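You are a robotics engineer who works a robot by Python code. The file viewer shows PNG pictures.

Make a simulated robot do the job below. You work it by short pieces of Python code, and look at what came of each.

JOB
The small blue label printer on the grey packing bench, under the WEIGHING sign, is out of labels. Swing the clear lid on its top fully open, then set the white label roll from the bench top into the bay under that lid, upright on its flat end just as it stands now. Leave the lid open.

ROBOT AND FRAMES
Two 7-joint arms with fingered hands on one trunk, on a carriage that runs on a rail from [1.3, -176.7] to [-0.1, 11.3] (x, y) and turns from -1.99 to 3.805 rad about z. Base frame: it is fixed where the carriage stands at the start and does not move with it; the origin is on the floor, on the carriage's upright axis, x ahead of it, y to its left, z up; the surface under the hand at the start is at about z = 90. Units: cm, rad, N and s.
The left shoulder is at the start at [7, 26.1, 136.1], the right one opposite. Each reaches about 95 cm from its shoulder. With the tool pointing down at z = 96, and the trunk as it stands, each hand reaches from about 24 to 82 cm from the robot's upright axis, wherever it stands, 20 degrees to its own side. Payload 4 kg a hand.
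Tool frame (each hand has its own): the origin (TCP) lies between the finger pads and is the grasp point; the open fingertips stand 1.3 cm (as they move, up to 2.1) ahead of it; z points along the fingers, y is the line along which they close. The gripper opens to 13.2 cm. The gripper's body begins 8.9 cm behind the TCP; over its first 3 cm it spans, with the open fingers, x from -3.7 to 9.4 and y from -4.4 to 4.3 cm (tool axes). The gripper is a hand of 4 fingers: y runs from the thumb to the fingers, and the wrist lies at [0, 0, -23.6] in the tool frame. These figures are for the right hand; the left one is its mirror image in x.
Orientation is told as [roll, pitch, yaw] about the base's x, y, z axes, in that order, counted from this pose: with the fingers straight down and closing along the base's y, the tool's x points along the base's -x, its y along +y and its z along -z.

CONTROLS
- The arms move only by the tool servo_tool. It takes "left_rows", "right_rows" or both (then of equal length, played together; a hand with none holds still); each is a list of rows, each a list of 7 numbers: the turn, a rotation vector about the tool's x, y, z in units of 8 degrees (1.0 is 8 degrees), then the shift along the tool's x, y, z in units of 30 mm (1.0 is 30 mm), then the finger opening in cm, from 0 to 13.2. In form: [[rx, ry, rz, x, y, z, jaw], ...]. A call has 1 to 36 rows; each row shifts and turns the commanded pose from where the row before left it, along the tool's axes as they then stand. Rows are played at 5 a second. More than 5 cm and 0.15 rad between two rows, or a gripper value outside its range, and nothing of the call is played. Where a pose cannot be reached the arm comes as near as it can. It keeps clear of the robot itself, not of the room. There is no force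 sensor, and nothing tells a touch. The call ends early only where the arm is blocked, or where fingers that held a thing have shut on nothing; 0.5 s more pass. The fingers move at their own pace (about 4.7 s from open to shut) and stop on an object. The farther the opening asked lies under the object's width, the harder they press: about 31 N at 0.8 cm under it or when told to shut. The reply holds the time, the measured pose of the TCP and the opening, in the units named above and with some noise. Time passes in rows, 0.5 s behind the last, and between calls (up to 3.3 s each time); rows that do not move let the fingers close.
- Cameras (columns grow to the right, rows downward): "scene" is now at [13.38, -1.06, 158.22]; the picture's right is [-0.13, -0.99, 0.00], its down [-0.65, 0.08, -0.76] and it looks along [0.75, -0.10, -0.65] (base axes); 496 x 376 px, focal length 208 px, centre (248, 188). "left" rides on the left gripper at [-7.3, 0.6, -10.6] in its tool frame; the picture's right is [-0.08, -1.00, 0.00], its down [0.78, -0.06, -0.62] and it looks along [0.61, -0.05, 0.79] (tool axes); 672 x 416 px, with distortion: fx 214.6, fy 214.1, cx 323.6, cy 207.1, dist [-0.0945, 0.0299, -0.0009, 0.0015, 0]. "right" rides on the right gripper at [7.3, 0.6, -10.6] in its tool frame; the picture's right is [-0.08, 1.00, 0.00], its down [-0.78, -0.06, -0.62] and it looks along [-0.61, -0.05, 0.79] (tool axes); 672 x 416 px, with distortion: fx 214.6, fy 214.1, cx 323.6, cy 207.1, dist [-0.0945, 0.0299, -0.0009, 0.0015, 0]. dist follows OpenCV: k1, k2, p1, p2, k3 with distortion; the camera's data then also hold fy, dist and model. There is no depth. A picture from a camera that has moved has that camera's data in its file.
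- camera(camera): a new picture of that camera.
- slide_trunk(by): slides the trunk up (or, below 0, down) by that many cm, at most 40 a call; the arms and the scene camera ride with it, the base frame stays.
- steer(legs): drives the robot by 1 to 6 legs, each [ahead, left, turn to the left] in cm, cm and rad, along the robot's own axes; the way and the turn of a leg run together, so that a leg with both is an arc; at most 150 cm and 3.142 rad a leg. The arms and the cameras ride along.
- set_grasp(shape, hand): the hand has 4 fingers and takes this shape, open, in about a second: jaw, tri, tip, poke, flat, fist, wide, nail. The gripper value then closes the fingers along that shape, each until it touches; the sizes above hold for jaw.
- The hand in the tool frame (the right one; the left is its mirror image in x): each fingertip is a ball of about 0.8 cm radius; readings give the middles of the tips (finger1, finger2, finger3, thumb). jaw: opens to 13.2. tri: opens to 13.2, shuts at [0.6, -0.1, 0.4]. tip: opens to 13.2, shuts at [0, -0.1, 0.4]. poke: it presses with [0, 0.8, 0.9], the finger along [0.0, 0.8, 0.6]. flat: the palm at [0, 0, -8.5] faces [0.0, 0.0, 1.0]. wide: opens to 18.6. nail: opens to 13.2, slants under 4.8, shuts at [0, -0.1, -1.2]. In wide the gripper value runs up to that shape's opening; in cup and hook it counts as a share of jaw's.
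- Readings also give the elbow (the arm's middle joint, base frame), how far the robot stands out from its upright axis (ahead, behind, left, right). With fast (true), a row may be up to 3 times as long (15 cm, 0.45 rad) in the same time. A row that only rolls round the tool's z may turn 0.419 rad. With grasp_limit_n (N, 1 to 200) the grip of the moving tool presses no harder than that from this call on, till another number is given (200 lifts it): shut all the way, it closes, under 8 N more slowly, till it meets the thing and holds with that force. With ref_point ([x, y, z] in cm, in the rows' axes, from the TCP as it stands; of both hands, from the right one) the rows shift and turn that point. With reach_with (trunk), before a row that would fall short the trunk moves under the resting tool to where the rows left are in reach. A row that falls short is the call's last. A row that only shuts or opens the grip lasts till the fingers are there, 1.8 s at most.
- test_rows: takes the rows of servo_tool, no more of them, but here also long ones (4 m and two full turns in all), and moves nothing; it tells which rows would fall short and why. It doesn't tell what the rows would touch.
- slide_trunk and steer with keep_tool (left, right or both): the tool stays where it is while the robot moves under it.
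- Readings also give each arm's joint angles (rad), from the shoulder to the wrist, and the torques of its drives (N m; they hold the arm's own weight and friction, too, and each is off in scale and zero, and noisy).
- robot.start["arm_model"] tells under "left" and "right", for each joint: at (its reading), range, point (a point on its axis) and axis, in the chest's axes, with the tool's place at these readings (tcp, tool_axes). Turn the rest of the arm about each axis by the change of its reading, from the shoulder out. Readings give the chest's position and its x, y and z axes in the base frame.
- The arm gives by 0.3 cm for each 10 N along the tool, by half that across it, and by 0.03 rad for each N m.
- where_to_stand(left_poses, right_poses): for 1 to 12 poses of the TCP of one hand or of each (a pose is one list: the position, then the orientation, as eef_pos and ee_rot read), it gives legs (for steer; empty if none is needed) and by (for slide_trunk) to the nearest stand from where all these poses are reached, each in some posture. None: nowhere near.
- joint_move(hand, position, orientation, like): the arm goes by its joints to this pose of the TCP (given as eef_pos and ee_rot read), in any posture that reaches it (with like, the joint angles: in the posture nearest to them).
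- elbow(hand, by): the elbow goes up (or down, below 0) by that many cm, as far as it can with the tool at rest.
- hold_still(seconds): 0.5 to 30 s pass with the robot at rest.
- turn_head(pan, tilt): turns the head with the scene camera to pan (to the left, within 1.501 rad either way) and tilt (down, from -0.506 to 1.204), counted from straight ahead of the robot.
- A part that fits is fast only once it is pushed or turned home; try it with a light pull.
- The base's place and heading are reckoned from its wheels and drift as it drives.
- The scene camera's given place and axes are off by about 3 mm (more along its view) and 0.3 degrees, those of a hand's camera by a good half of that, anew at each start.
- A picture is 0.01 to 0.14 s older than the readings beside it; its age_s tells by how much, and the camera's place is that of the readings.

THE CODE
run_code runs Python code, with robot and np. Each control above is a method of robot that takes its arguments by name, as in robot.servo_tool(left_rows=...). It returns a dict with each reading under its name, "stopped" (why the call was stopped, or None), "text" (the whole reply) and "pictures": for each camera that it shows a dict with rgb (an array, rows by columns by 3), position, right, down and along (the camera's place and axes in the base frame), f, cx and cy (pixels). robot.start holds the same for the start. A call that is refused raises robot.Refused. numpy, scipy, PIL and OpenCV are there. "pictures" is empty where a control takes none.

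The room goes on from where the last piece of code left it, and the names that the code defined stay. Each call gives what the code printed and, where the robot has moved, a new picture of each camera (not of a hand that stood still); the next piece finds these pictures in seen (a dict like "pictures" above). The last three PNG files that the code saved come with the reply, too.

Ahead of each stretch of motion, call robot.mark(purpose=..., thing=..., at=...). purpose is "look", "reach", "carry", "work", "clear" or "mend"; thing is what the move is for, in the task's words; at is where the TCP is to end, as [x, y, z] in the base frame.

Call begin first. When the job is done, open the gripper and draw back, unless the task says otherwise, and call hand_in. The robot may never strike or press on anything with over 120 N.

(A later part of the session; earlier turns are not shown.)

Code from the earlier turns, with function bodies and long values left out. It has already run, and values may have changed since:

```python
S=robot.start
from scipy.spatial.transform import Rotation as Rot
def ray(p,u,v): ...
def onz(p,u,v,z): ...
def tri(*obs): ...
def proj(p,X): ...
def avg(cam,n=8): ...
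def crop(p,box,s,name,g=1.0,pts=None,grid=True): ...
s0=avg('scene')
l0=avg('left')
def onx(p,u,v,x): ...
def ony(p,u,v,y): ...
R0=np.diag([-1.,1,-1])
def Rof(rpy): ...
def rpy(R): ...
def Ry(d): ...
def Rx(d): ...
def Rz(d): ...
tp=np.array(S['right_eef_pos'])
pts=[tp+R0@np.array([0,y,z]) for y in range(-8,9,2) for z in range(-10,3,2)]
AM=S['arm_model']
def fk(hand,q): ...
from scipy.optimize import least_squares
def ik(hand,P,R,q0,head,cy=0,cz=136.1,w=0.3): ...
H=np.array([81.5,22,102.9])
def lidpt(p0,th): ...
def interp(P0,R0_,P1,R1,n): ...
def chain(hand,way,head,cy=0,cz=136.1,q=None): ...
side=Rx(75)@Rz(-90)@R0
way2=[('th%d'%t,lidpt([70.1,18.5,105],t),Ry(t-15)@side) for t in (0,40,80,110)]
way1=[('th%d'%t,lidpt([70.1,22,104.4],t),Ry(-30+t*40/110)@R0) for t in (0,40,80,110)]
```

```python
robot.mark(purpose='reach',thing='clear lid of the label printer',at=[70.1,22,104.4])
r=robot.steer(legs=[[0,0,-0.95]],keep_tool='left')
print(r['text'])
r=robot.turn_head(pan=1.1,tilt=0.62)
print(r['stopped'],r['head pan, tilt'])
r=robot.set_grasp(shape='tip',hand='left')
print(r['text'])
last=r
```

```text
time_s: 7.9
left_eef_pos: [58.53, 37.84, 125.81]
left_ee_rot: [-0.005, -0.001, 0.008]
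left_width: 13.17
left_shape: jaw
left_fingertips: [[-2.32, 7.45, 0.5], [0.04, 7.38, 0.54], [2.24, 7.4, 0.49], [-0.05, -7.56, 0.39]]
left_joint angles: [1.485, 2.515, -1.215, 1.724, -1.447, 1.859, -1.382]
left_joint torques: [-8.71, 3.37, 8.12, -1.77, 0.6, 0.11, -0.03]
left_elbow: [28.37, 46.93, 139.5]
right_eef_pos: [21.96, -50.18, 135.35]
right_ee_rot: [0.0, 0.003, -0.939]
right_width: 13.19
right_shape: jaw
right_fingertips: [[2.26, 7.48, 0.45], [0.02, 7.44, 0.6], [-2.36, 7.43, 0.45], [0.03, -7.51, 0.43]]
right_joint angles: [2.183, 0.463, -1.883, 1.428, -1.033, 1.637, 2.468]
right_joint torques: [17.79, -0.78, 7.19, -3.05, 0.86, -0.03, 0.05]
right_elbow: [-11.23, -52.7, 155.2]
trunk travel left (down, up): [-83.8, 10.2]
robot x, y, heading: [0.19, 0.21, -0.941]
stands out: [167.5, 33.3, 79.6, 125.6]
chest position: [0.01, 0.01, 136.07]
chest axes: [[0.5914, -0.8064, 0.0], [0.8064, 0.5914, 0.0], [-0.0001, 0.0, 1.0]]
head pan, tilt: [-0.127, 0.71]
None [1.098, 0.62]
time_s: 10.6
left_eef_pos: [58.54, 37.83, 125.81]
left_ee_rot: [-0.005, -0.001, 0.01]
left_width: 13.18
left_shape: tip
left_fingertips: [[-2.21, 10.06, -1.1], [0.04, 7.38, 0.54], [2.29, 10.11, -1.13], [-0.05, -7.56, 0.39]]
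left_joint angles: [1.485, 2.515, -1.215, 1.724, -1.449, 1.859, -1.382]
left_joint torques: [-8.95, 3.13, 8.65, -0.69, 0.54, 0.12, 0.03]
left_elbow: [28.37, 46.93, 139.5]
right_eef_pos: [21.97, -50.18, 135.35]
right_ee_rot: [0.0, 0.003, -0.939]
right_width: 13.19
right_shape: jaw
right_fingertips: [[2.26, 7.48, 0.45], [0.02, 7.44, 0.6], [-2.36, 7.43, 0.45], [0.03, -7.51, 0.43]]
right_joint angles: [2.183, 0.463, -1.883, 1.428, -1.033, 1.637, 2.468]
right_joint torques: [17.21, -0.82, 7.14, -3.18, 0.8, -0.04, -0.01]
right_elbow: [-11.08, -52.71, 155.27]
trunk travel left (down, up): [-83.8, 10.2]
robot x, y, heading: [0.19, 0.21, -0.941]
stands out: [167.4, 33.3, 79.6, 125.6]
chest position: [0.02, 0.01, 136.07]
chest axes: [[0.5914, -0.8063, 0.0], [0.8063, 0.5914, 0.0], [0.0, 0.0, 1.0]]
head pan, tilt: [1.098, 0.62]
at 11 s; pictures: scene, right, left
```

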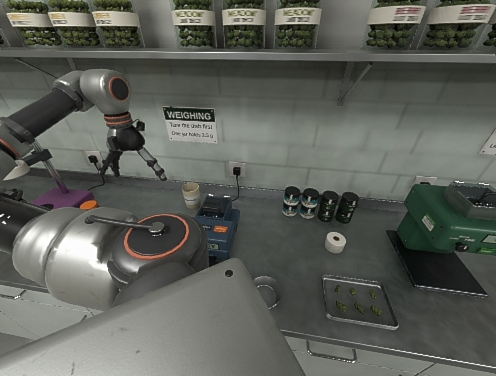

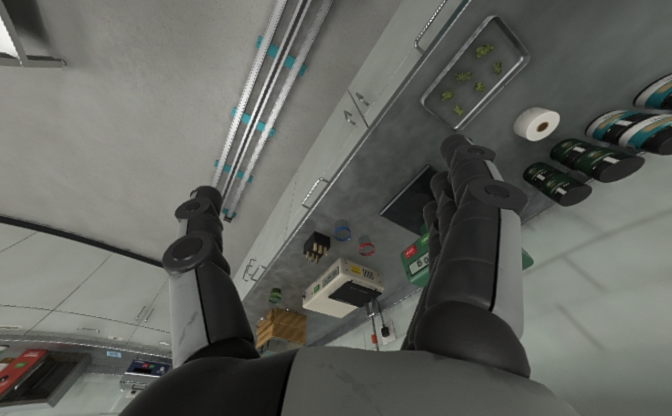

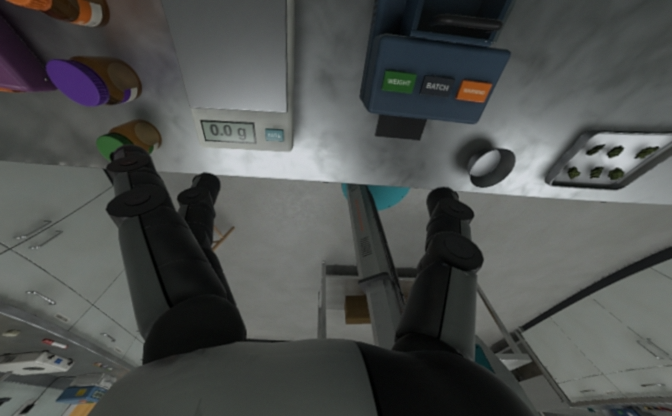

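```python
s1=avg('scene');r1=avg('right')
def pose(n=6):
    rs=[robot.camera(camera='left') for i in range(n)]
    if 'left_eef_pos' not in rs[0]: rs=[last]
    return np.mean([r['left_eef_pos'] for r in rs],0),Rot.from_matrix([Rof(r['left_ee_rot']) for r in rs]).mean().as_matrix()
def mkrows(path,P,R):
    rows=[]
    for P1,R1,j in path:
        rows.append([*map(float,np.degrees(Rot.from_matrix(R.T@R1).as_rotvec())/8),*map(float,R.T@(np.array(P1)-P)/3),float(j)])
        P,R=np.array(P1),R1
    return rows
def ease(n): 
    t=np.linspace(0,1,n+1)[1:]; return 0.5-0.5*np.cos(np.pi*t)
def line(P,R,P1,R1,j,n):
    rv=Rot.from_matrix(R1@R.T).as_rotvec()
    return [(P+(np.array(P1)-P)*t,Rot.from_rotvec(rv*t).as_matrix()@R,j) for t in ease(n)]
def show(r):
    for k in ('stopped','time_s','left_eef_pos','left_ee_rot','left_width','left_fingertips','left_joint angles','left_joint torques','left_elbow','chest position'): print(k,r.get(k))
def play(path,P,R,**kw):
    global last
    last=robot.servo_tool(left_rows=mkrows(path,P,R),**kw); show(last); return last
P,R=pose()
Rg=Ry(-30)@R0
pre=np.array([70.1,22,104.4])-10*Rg[:,2]
path=line(P,R,pre,Rg,11,12)
t=robot.test_rows(left_rows=mkrows(path,P,R));print(t['text'])
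if 'short' not in t['text'] or 'no row' in t['text'].lower(): play(path,P,R)
```

```text
every row is in reach
left fingertips at the last pose, as now bent (base frame): [[66.5, 32.2, 115.2], [65.3, 29.5, 112.6], [62.5, 32.2, 112.9], [65.2, 14.5, 112.7]]
stopped None
time_s 13.4
left_eef_pos [65.03, 22.29, 112.99]
left_ee_rot [0.001, -0.525, 0.003]
left_width 10.69
left_fingertips [[-2.31, 9.83, -0.75], [-0.07, 6.29, 0.52], [2.29, 9.83, -0.8], [0.08, -6.44, 0.3]]
left_joint angles [1.772, 2.457, -1.618, 2.251, -1.991, 1.337, -0.826]
left_joint torques [-4.44, -1.19, 8.57, 0.19, 0.28, -0.3, -0.05]
left_elbow [30.46, 46.26, 130.72]
chest position [0.0, 0.01, 136.1]
at 13 s; pictures: scene, left
```

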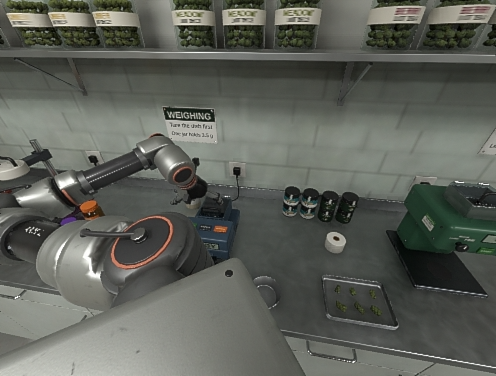

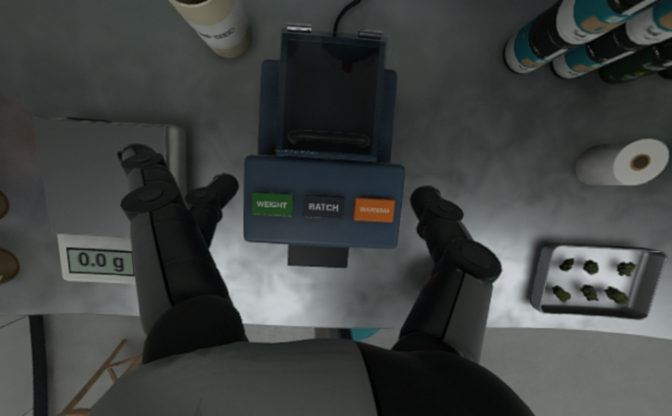

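```python
l2=avg('left',12);s2=avg('scene')
print(l2['position'],s1['position'])
crop(l2,(265,110,395,175),9,'a.png',0.5)
crop(l2,(265,10,395,90),9,'b.png',0.5)
crop(s1,(190,185,250,240),16,'c.png',0.6)
```

```text
[ 66.06  22.68 125.82] [ 11.62  -2.63 158.98]
at 13 s; pictures: a.png, b.png, c.png
```

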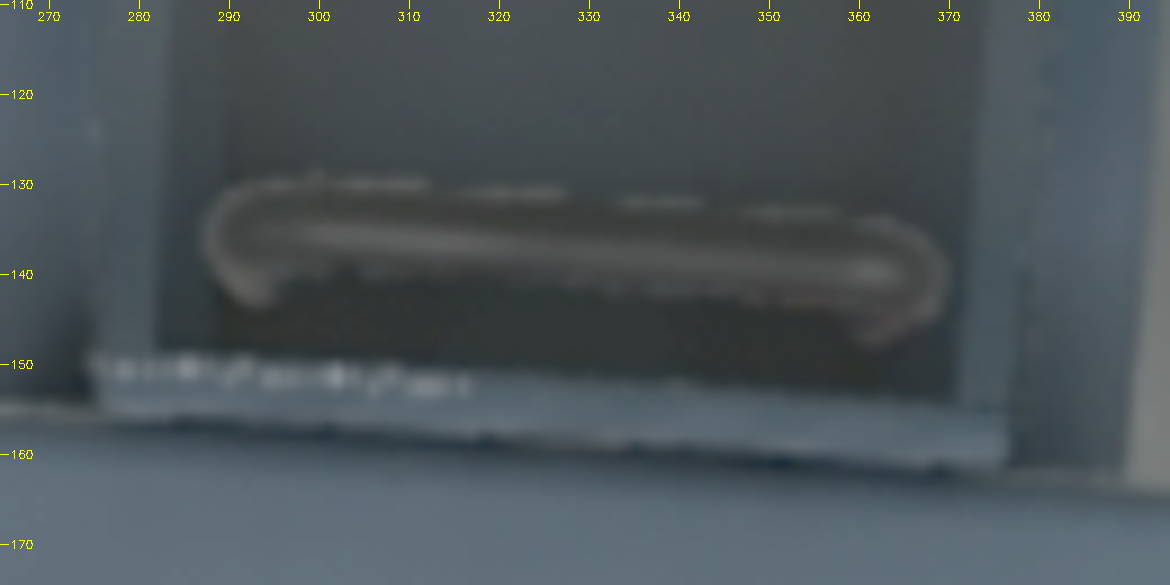

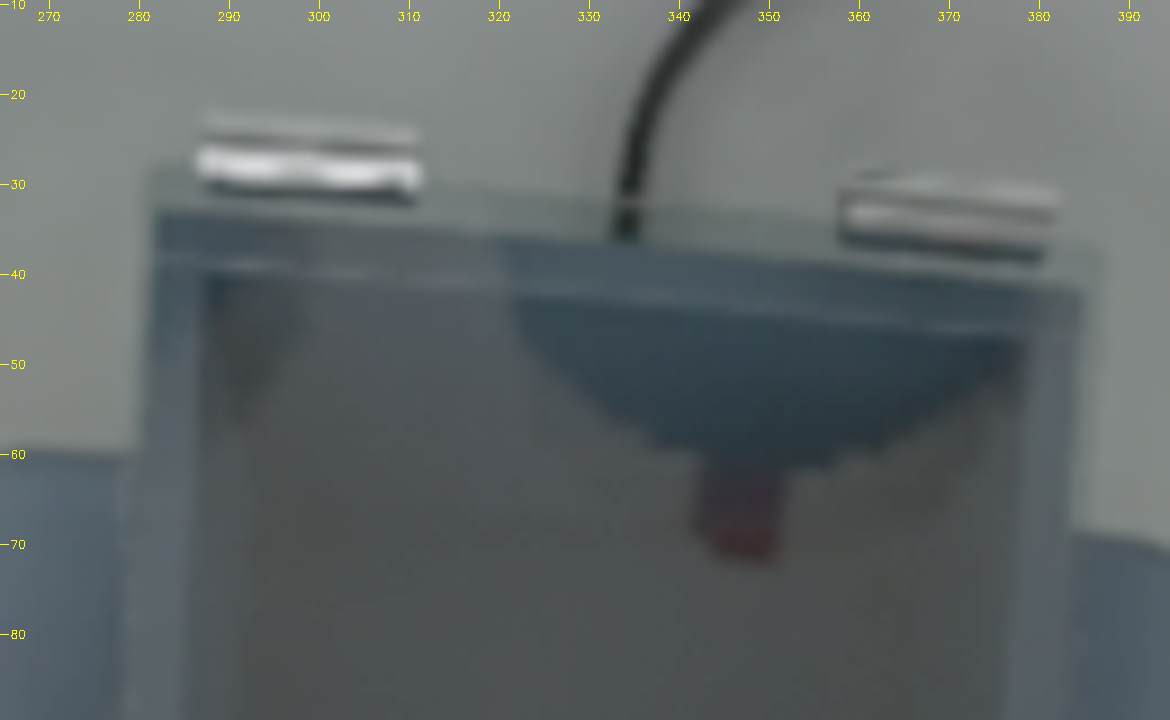

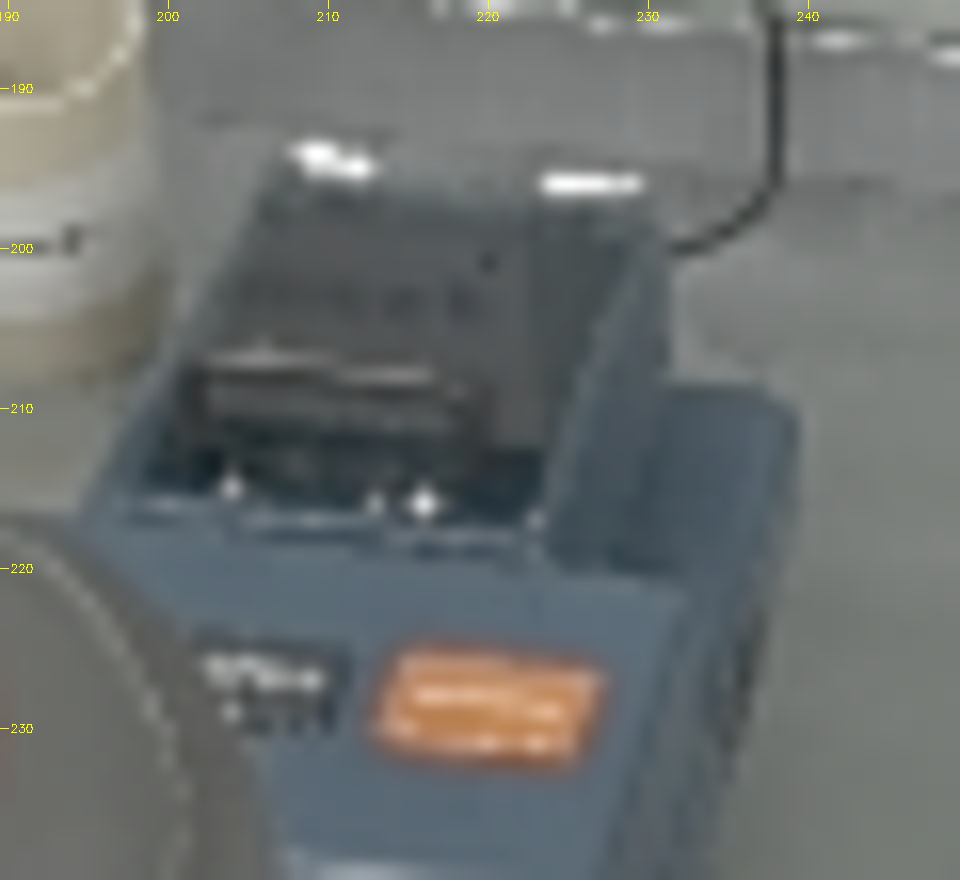

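```python
print('batch',tri((l0,432,87.5),(l2,323.5,206.8)),tri((s1,206,226.6),(l2,323.5,206.8)),tri((s0,163.7,223),(l2,323.5,206.8)))
print('orange',tri((l0,469,92),(l2,374,210)),tri((s1,220.3,228.4),(l2,374,210)))
print('inner FL',tri((l0,411,32.3),(l2,281.7,148.7)),'FR',tri((l0,482,40.5),(l2,370.7,154.2)))
print('hinge L',tri((s1,210.4,194.6),(l2,299,26.8)),tri((s0,161.5,187.7),(l2,299,26.8)))
print('hinge R',tri((s1,226.5,196),(l2,370,33.4)),tri((s0,180.5,186),(l2,370,33.4)))
print('bar mid',tri((s1,210.5,208.3),(l2,328.5,136.3)),tri((s0,165.5,202.2),(l2,328.5,136.3)))
for z in (102,102.5):
    print(z,'inner',[onz(l2,u,v,z) for u,v in ((281.7,148.7),(370.7,154.2),(287,39),(378.7,46.7))])
    print(z,'outer',[onz(l2,u,v,z) for u,v in ((276,155.5),(376.7,161.5),(281.7,33),(385,41.7))])
for z in (102.5,103,103.5): print(z,'hinge',onz(l2,299,26.8,z),onz(l2,370,33.4,z))
for z in (104.5,105,105.5,106): print(z,'bar',onz(l2,287,135,z),onz(l2,370,140,z),onz(l2,328.5,130.6,z),onz(l2,328,141.8,z),' l0 right end',onz(l0,495,26,z))
print('post foot',onz(l2,293.5,139,102.8),onz(l2,362,143,102.8))
crop(l2,(235,140,415,275),6,'a.png',0.6)
crop(l2,(565,125,672,200),10,'b.png',0.8)
```

```text
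batch (array([ 62.81,  21.51, 101.75]), [0.05, 0.05]) (array([ 62.9 ,  21.49, 102.53]), [0.06, 0.06]) (array([ 62.85,  21.65, 102.69]), [0.1, 0.1])
orange (array([ 62.85,  15.75, 101.98]), [0.06, 0.06]) (array([ 62.86,  15.92, 102.57]), [0.01, 0.01])
inner FL (array([ 68.96,  26.56, 101.47]), [0.03, 0.03]) FR (array([ 69.1 ,  16.51, 101.17]), [0.02, 0.02])
hinge L (array([ 80.65,  25.22, 103.64]), [0.01, 0.01]) (array([ 80.27,  25.2 , 104.16]), [0.04, 0.04])
hinge R (array([ 80.87,  18.1 , 103.49]), [0.1, 0.1]) (array([ 80.82,  18.08, 103.63]), [0.15, 0.15])
bar mid (array([ 69.92,  21.63, 105.42]), [0.05, 0.05]) (array([ 69.88,  21.63, 105.69]), [0.07, 0.07])
102 inner [array([ 68.87,  26.48, 102.  ]), array([ 68.98,  16.72, 102.  ]), array([ 80.37,  26.59, 102.  ]), array([ 80.48,  16.81, 102.  ])]
102 outer [array([ 68.1 ,  27.06, 102.  ]), array([ 68.24,  15.97, 102.  ]), array([ 80.95,  27.18, 102.  ]), array([ 81.08,  16.17, 102.  ])]
102.5 inner [array([ 68.81,  26.4 , 102.5 ]), array([ 68.92,  16.85, 102.5 ]), array([ 80.07,  26.51, 102.5 ]), array([ 80.18,  16.93, 102.5 ])]
102.5 outer [array([ 68.06,  26.97, 102.5 ]), array([ 68.19,  16.11, 102.5 ]), array([ 80.63,  27.09, 102.5 ]), array([ 80.77,  16.31, 102.5 ])]
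102.5 hinge [ 81.39  25.36 102.5 ] [ 81.43  17.96 102.5 ]
103 hinge [ 81.06  25.3  103.  ] [ 81.1   18.07 103.  ]
103.5 hinge [ 80.73  25.24 103.5 ] [ 80.77  18.17 103.5 ]
104.5 bar [ 69.91  25.64 104.5 ] [ 70.04  17.54 104.5 ] [ 70.61  21.67 104.5 ] [ 69.54  21.64 104.5 ]  l0 right end [ 70.27  17.7  104.5 ]
105 bar [ 69.82  25.57 105.  ] [ 69.95  17.66 105.  ] [ 70.5   21.69 105.  ] [ 69.46  21.66 105.  ]  l0 right end [ 70.21  18.02 105.  ]
105.5 bar [ 69.73  25.5  105.5 ] [ 69.86  17.78 105.5 ] [ 70.4   21.72 105.5 ] [ 69.38  21.69 105.5 ]  l0 right end [ 70.15  18.33 105.5 ]
106 bar [ 69.64  25.43 106.  ] [ 69.76  17.9  106.  ] [ 70.29  21.74 106.  ] [ 69.3   21.71 106.  ]  l0 right end [ 70.09  18.65 106.  ]
post foot [ 69.85  25.17 102.8 ] [ 69.98  17.96 102.8 ]
at 13 s; pictures: a.png, b.png
```

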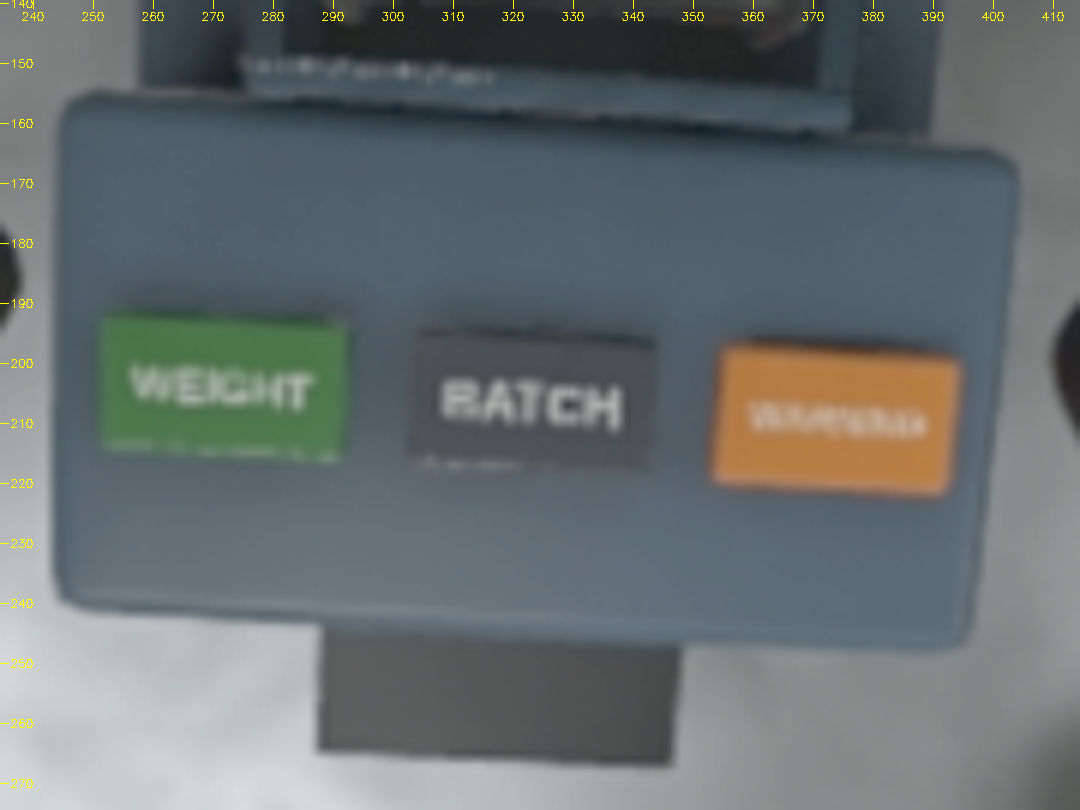

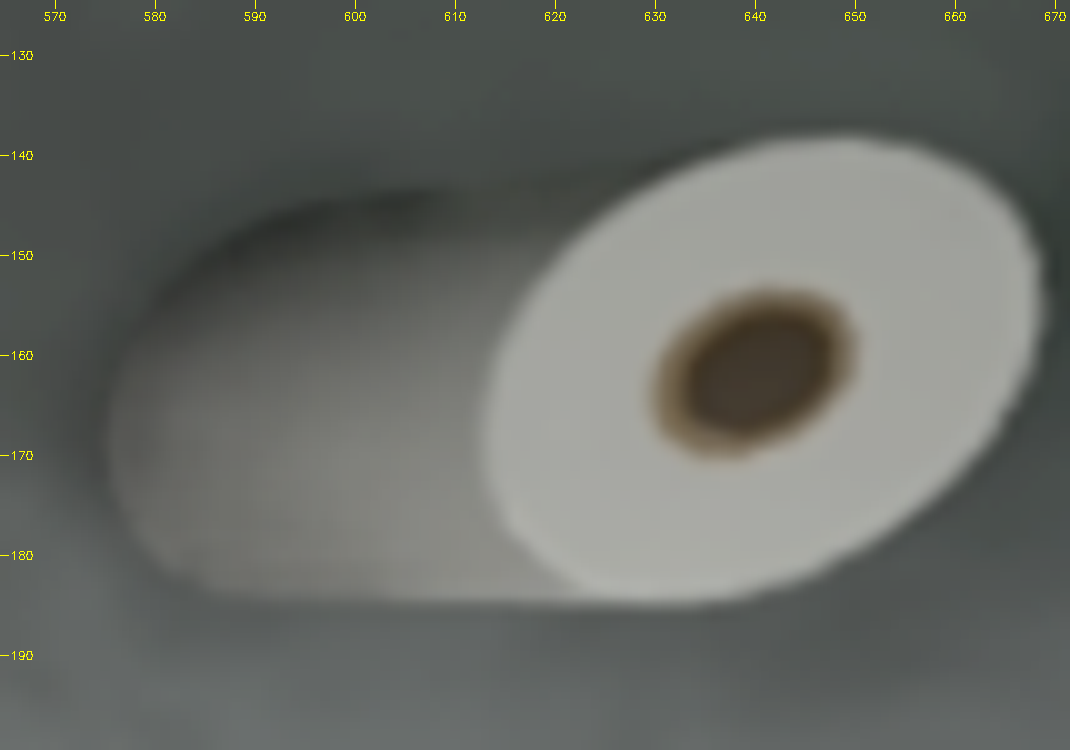

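```python
P,R=pose()
G=np.array([69.9,21.65,104.3])-0.45*Rg[:,2]
robot.mark(purpose='reach',thing='handle of the clear lid',at=list(map(float,G)))
play(line(P,R,G-2.0*Rg[:,2],Rg,10.5,7),P,R)
l3=avg('left',12)
print(l3['position'])
crop(l3,(230,130,430,230),6,'a.png',0.5)
crop(l3,(240,5,420,85),6.5,'b.png',0.5)
crop(l3,(200,200,450,340),4.5,'c.png',0.6)
```

```text
stopped None
time_s 15.2
left_eef_pos [68.67, 21.49, 106.37]
left_ee_rot [0.0, -0.524, -0.008]
left_width 10.56
left_fingertips [[-2.35, 10.02, -1.07], [0.0, 6.12, 0.56], [2.3, 10.12, -1.07], [-0.04, -6.28, 0.32]]
left_joint angles [1.824, 2.375, -1.838, 2.126, -2.126, 1.199, -0.803]
left_joint torques [-3.49, -2.24, 8.84, 0.93, 0.21, -0.15, 0.02]
left_elbow [33.99, 45.54, 128.81]
chest position [0.01, 0.01, 136.09]
[ 69.8   21.96 119.45]
at 15 s; pictures: scene, left, a.png, b.png, c.png
```

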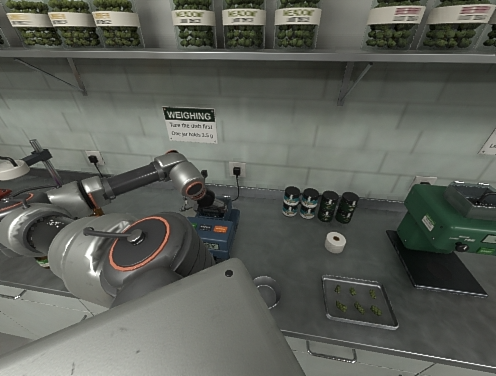

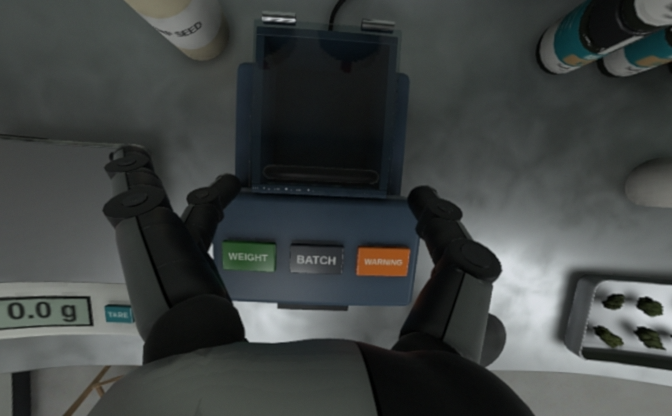

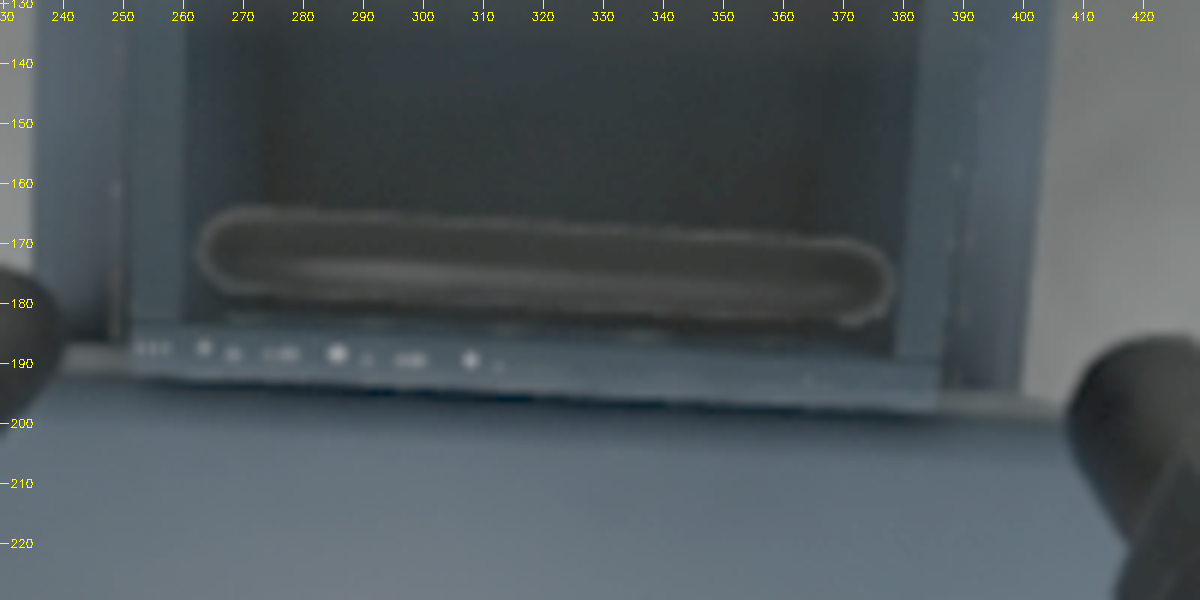

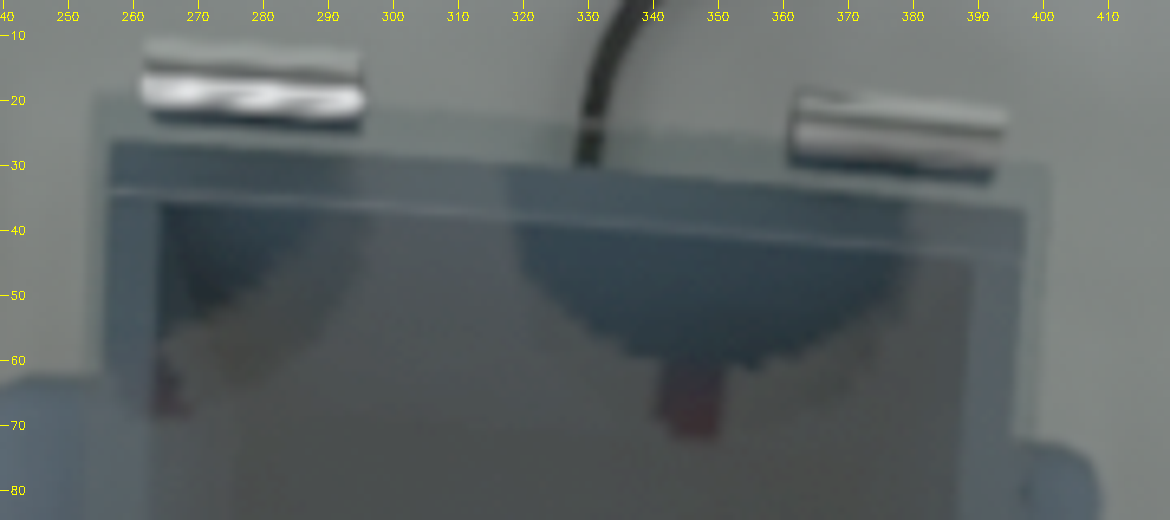

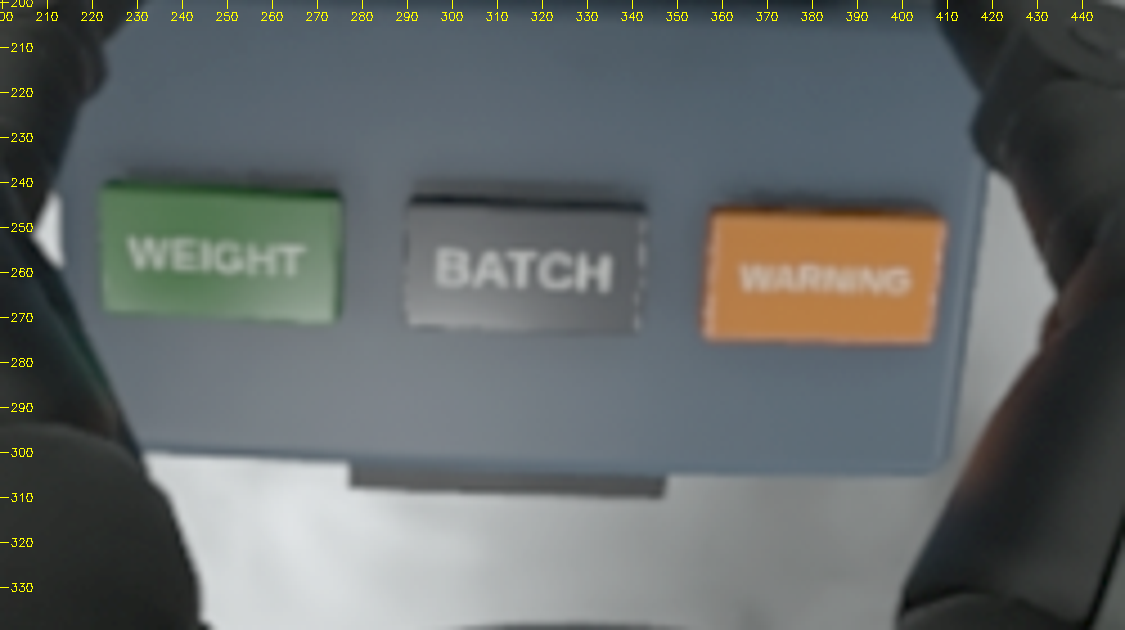

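```python
from scipy.optimize import brentq
def zscale(a,pa,b,pb):
    f=lambda z:np.linalg.norm(onz(a,*pa[0],z)-onz(a,*pa[1],z))-np.linalg.norm(onz(b,*pb[0],z)-onz(b,*pb[1],z))
    z=brentq(f,80,112); return round(z,2),[onz(a,*q,z) for q in pa],[onz(b,*q,z) for q in pb]
print('buttons',zscale(l2,[(272,204),(374,210)],l3,[(247.5,256.5),(383,261.5)]))
print('front inner',zscale(l2,[(281.7,148.7),(370.7,154.2)],l3,[(260,183),(378.7,189.3)]))
print('back inner',zscale(l2,[(287,39),(378.7,46.7)],l3,[(264.3,35),(389.5,44.5)]))
print('back outer',zscale(l2,[(281.7,33),(385,41.7)],l3,[(256.5,26.2),(397.5,37)]))
print('hinge',zscale(l2,[(299,26.8),(370,33.4)],l3,[(278.4,17.6),(377.3,25.7)]))
print('bar',zscale(l2,[(287,135),(370,140)],l3,[(262.2,171),(378.5,177)]))
P,R=pose();print(P,rpy(R))
tips=P+np.array(last['left_fingertips'])@R.T
print(tips,proj(l3,tips))
crop(l3,(90,130,480,270),3,'a.png',0.5,pts=tips)
s3=avg('scene');crop(s3,(185,180,245,235),16,'b.png',0.5,pts=tips)
```

```text
buttons (102.94, [array([ 62.89,  27.1 , 102.94]), array([ 62.92,  16.02, 102.94])], [array([ 63.14,  27.08, 102.94]), array([ 63.21,  16.  , 102.94])])
front inner (101.67, [array([ 68.91,  26.53, 101.67]), array([ 69.02,  16.64, 101.67])], [array([ 69.05,  26.47, 101.67]), array([ 69.08,  16.57, 101.67])])
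back inner (101.92, [array([ 80.42,  26.6 , 101.92]), array([ 80.53,  16.79, 101.92])], [array([ 80.54,  26.51, 101.92]), array([ 80.61,  16.7 , 101.92])])
back outer (101.87, [array([ 81.03,  27.21, 101.87]), array([ 81.16,  16.13, 101.87])], [array([ 81.19,  27.16, 101.87]), array([ 81.29,  16.08, 101.87])])
hinge (102.99, [array([ 81.07,  25.3 , 102.99]), array([ 81.11,  18.06, 102.99])], [array([ 81.16,  25.27, 102.99]), array([ 81.2 ,  18.03, 102.99])])
bar (104.46, [array([ 69.92,  25.64, 104.46]), array([ 70.05,  17.53, 104.46])], [array([ 70.  ,  25.62, 104.46]), array([ 70.05,  17.51, 104.46])])
[ 68.67  21.49 106.37] [ 0.   -0.52 -0.01]
[[ 70.25  31.5  108.47]
 [ 69.    27.61 105.89]
 [ 66.22  31.63 106.15]
 [ 68.81  15.21 106.11]] [[131.85 158.92]
 [225.3  184.81]
 [163.52 224.88]
 [418.8  198.65]]
at 15 s; pictures: a.png, b.png
```

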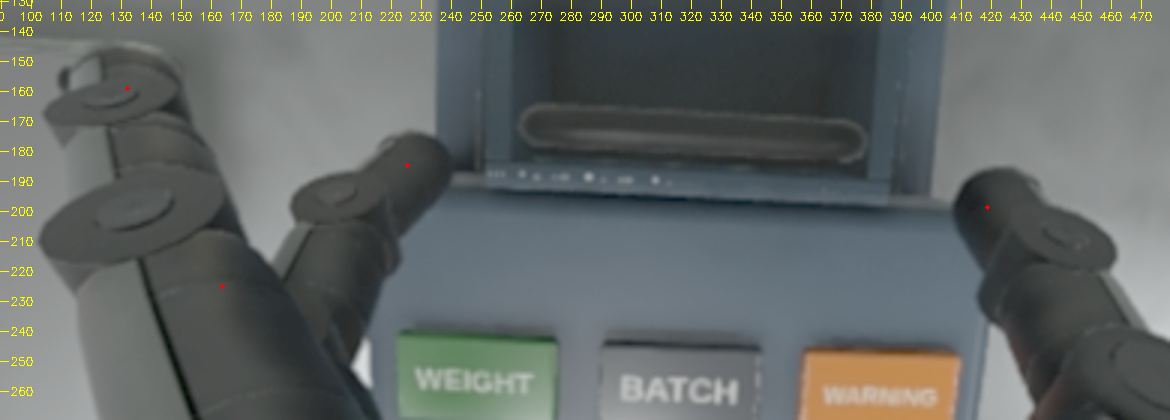

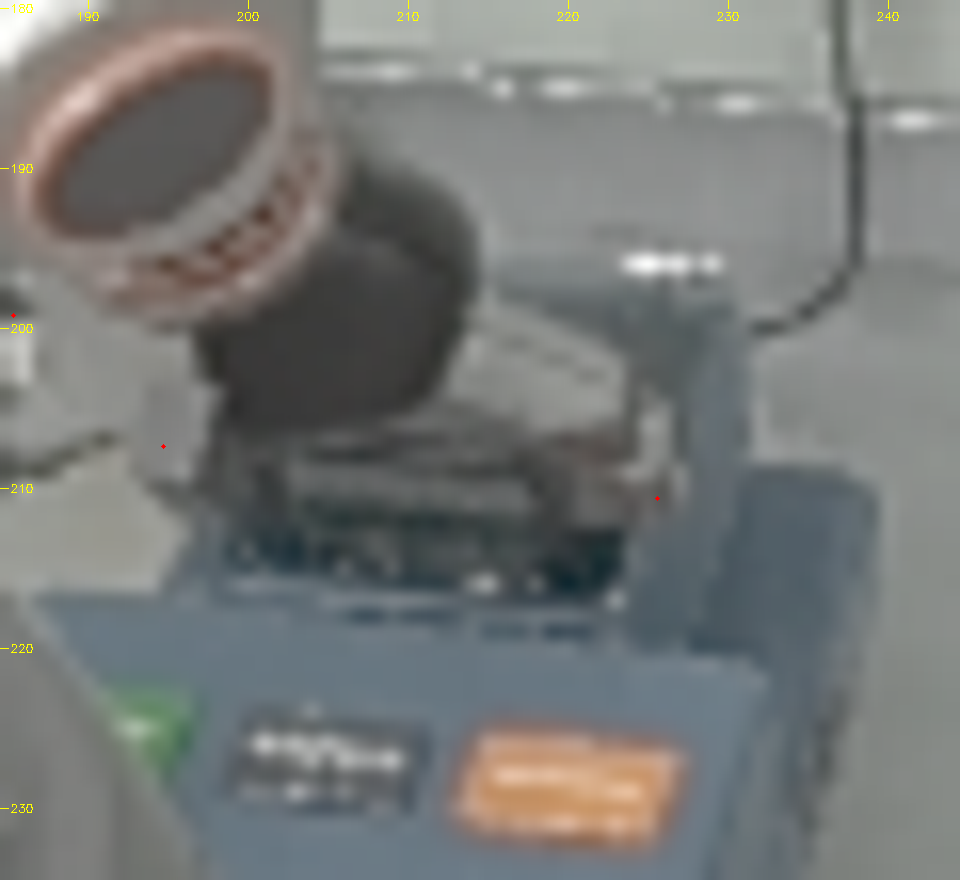

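```python
P,R=pose()
Y0=Rz(0.4)
Rg=Y0@Ry(-30)@R0
B0=np.array([70.0,21.65,104.0])
G=B0-0.45*Rg[:,2]
robot.mark(purpose='reach',thing='handle of the clear lid',at=list(map(float,G)))
path=line(P,R,G,Rg,9.6,5)+[(G,Rg,6.8)]*2
play(path,P,R,grasp_limit_n=10)
l4=avg('left',8);P,R=pose();tips=P+np.array(last['left_fingertips'])@R.T;print(tips)
crop(l4,(190,130,470,250),4.3,'a.png',0.5,pts=tips)
```

```text
stopped None
time_s 18.1
left_eef_pos [69.85, 21.84, 104.33]
left_ee_rot [0.001, -0.522, 0.012]
left_width 7.49
left_fingertips [[-2.32, 9.06, -0.19], [0.01, 4.51, 0.46], [2.33, 9.04, -0.23], [0.05, -4.73, 0.43]]
left_joint angles [1.847, 2.349, -1.902, 2.079, -2.168, 1.166, -0.778]
left_joint torques [-2.77, -4.95, 8.58, 2.24, 0.74, -0.73, 0.1]
left_elbow [34.5, 44.94, 128.49]
chest position [0.03, 0.05, 136.07]
[[ 71.65  30.92 105.66]
 [ 70.01  26.35 103.93]
 [ 67.6   30.85 103.38]
 [ 70.08  17.11 103.93]]
at 18 s; pictures: scene, left, a.png
```

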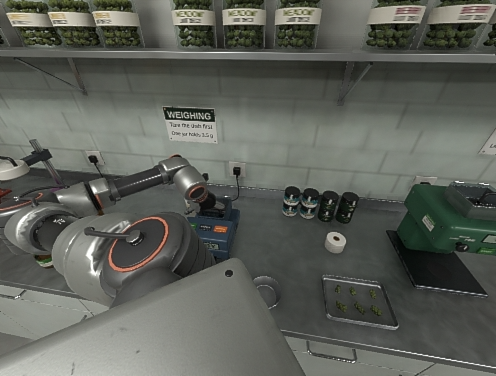

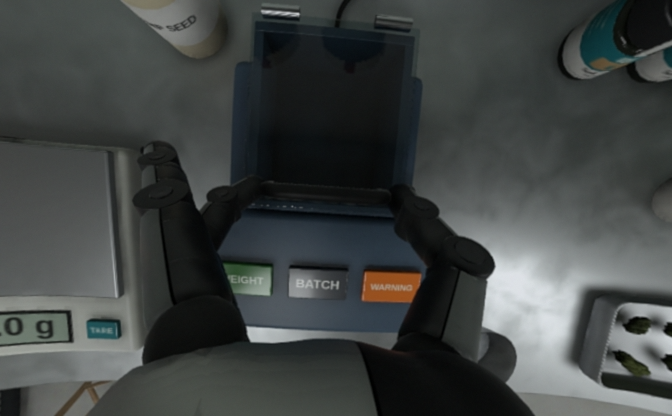

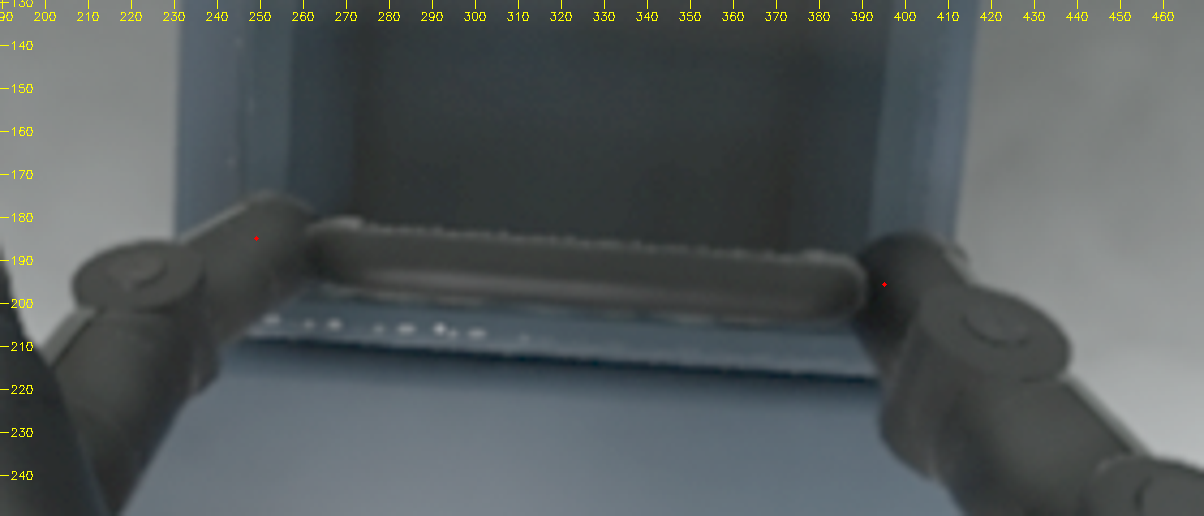

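```python
P,R=pose()
B0=P+0.45*R[:,2]; H=np.array([81.15,B0[1]+0.08,102.85])
def arcpose(th,phi):
    Rr=Y0@Ry(-phi)@R0
    return H+Y0@Ry(th)@Y0.T@(B0-H)-0.45*Rr[:,2],Rr
def phif(th): return 30-th*36/105
robot.mark(purpose='work',thing='clear lid of the label printer',at=list(map(float,arcpose(105,phif(105))[0])))
ths=[2,5,9,14,19,24,29,34,39,44,49,53,56,58]
path=[(*arcpose(t,phif(t)),6.8) for t in ths]
play(path,P,R)
l5=avg('left',8);P,R=pose();tips=P+np.array(last['left_fingertips'])@R.T;print(tips,path[-1][0])
crop(l5,(190,130,470,330),4.3,'a.png',0.5,pts=np.r_[tips,[[81.15,25.27,102.85],[81.2,18.03,102.85]]])
```

```text
stopped None
time_s 21.2
left_eef_pos [76.04, 21.83, 113.25]
left_ee_rot [-0.005, -0.177, 0.007]
left_width 7.46
left_fingertips [[-2.22, 8.51, 0.16], [0.01, 4.51, 0.46], [2.23, 8.13, 0.28], [0.05, -4.73, 0.43]]
left_joint angles [1.787, 2.035, -1.634, 1.627, -1.747, 1.553, -1.044]
left_joint torques [2.03, -4.9, 10.18, 1.37, 1.36, -0.61, 0.0]
left_elbow [45.46, 41.07, 133.1]
chest position [0.06, 0.04, 136.1]
[[ 78.2   30.35 113.44]
 [ 76.08  26.34 112.77]
 [ 73.84  29.94 112.54]
 [ 76.1   17.1  112.84]] [ 76.13  21.89 113.26]
at 21 s; pictures: scene, left, a.png
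```

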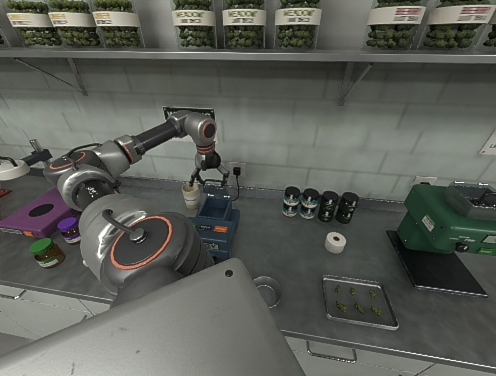

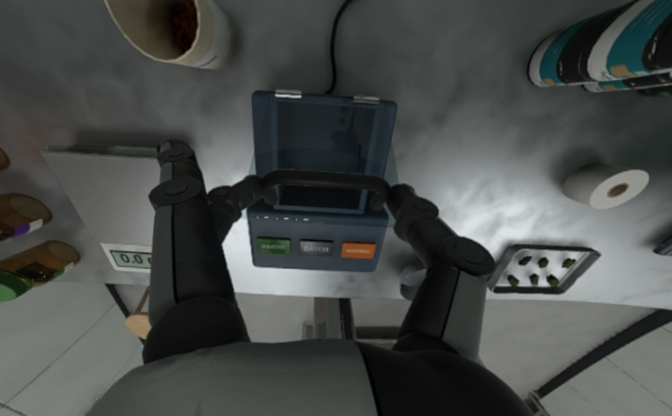

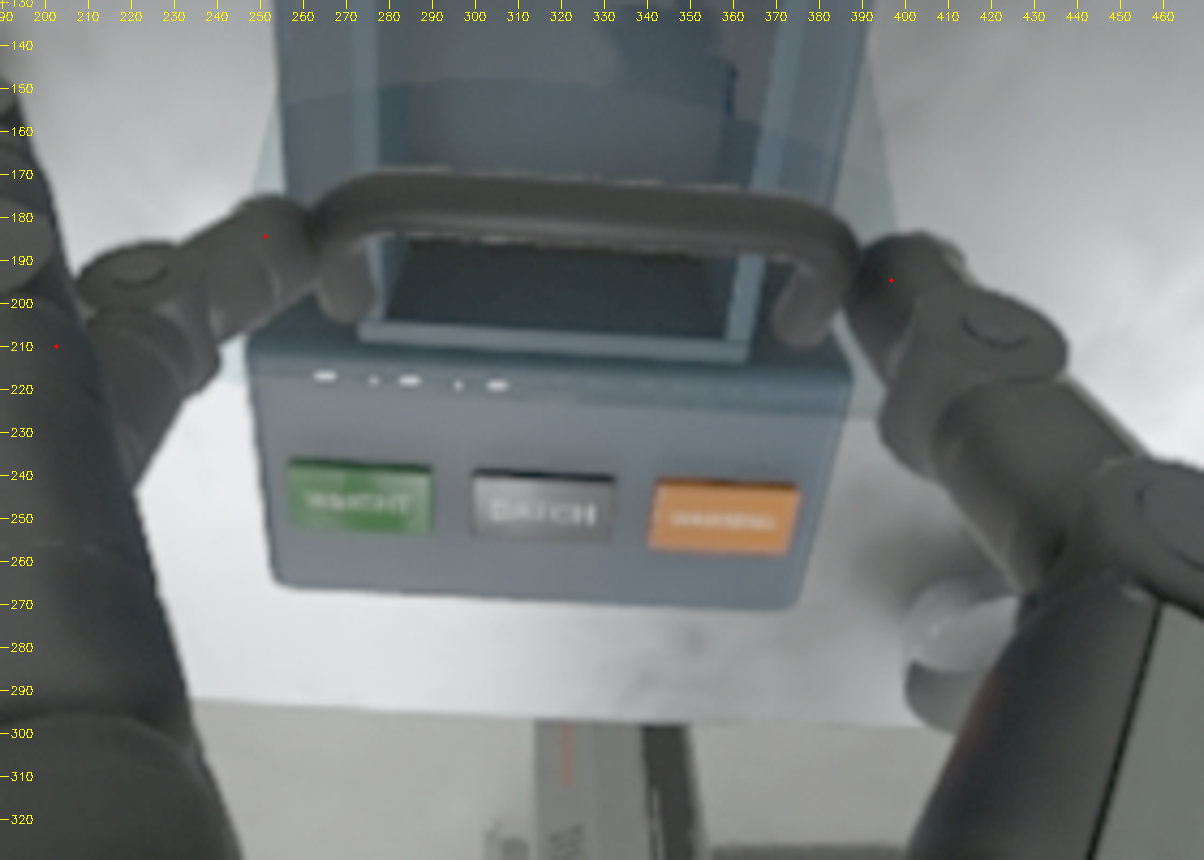

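```python
print(l5['position'])
print('front inner',tri((l3,260,183),(l5,272.3,204.3),(l2,281.7,148.7)),tri((l3,378.7,189.3),(l5,358.3,208.8),(l2,370.7,154.2)))
print('batch',tri((l3,315.7,259.3),(l5,316,248.5),(l2,323.5,206.8)))
crop(l5,(245,80,405,200),7,'a.png',0.5,pts=np.array([[81.15,25.27,102.85],[81.2,18.03,102.85],[80.5,26.55,101.9],[80.55,16.7,101.9]]))
s5=avg('scene');crop(s5,(180,155,250,235),12,'b.png',0.55,pts=tips)
crop(l5,(550,150,660,220),9,'c.png',0.8)
```

```text
[ 81.4   22.46 125.16]
front inner (array([ 68.97,  26.78, 101.72]), [0.33, 0.57, 0.26]) (array([ 69.04,  16.65, 101.74]), [0.06, 0.04, 0.03])
batch (array([ 62.87,  21.55, 102.29]), [0.06, 0.03, 0.04])
at 21 s; pictures: a.png, b.png, c.png
```

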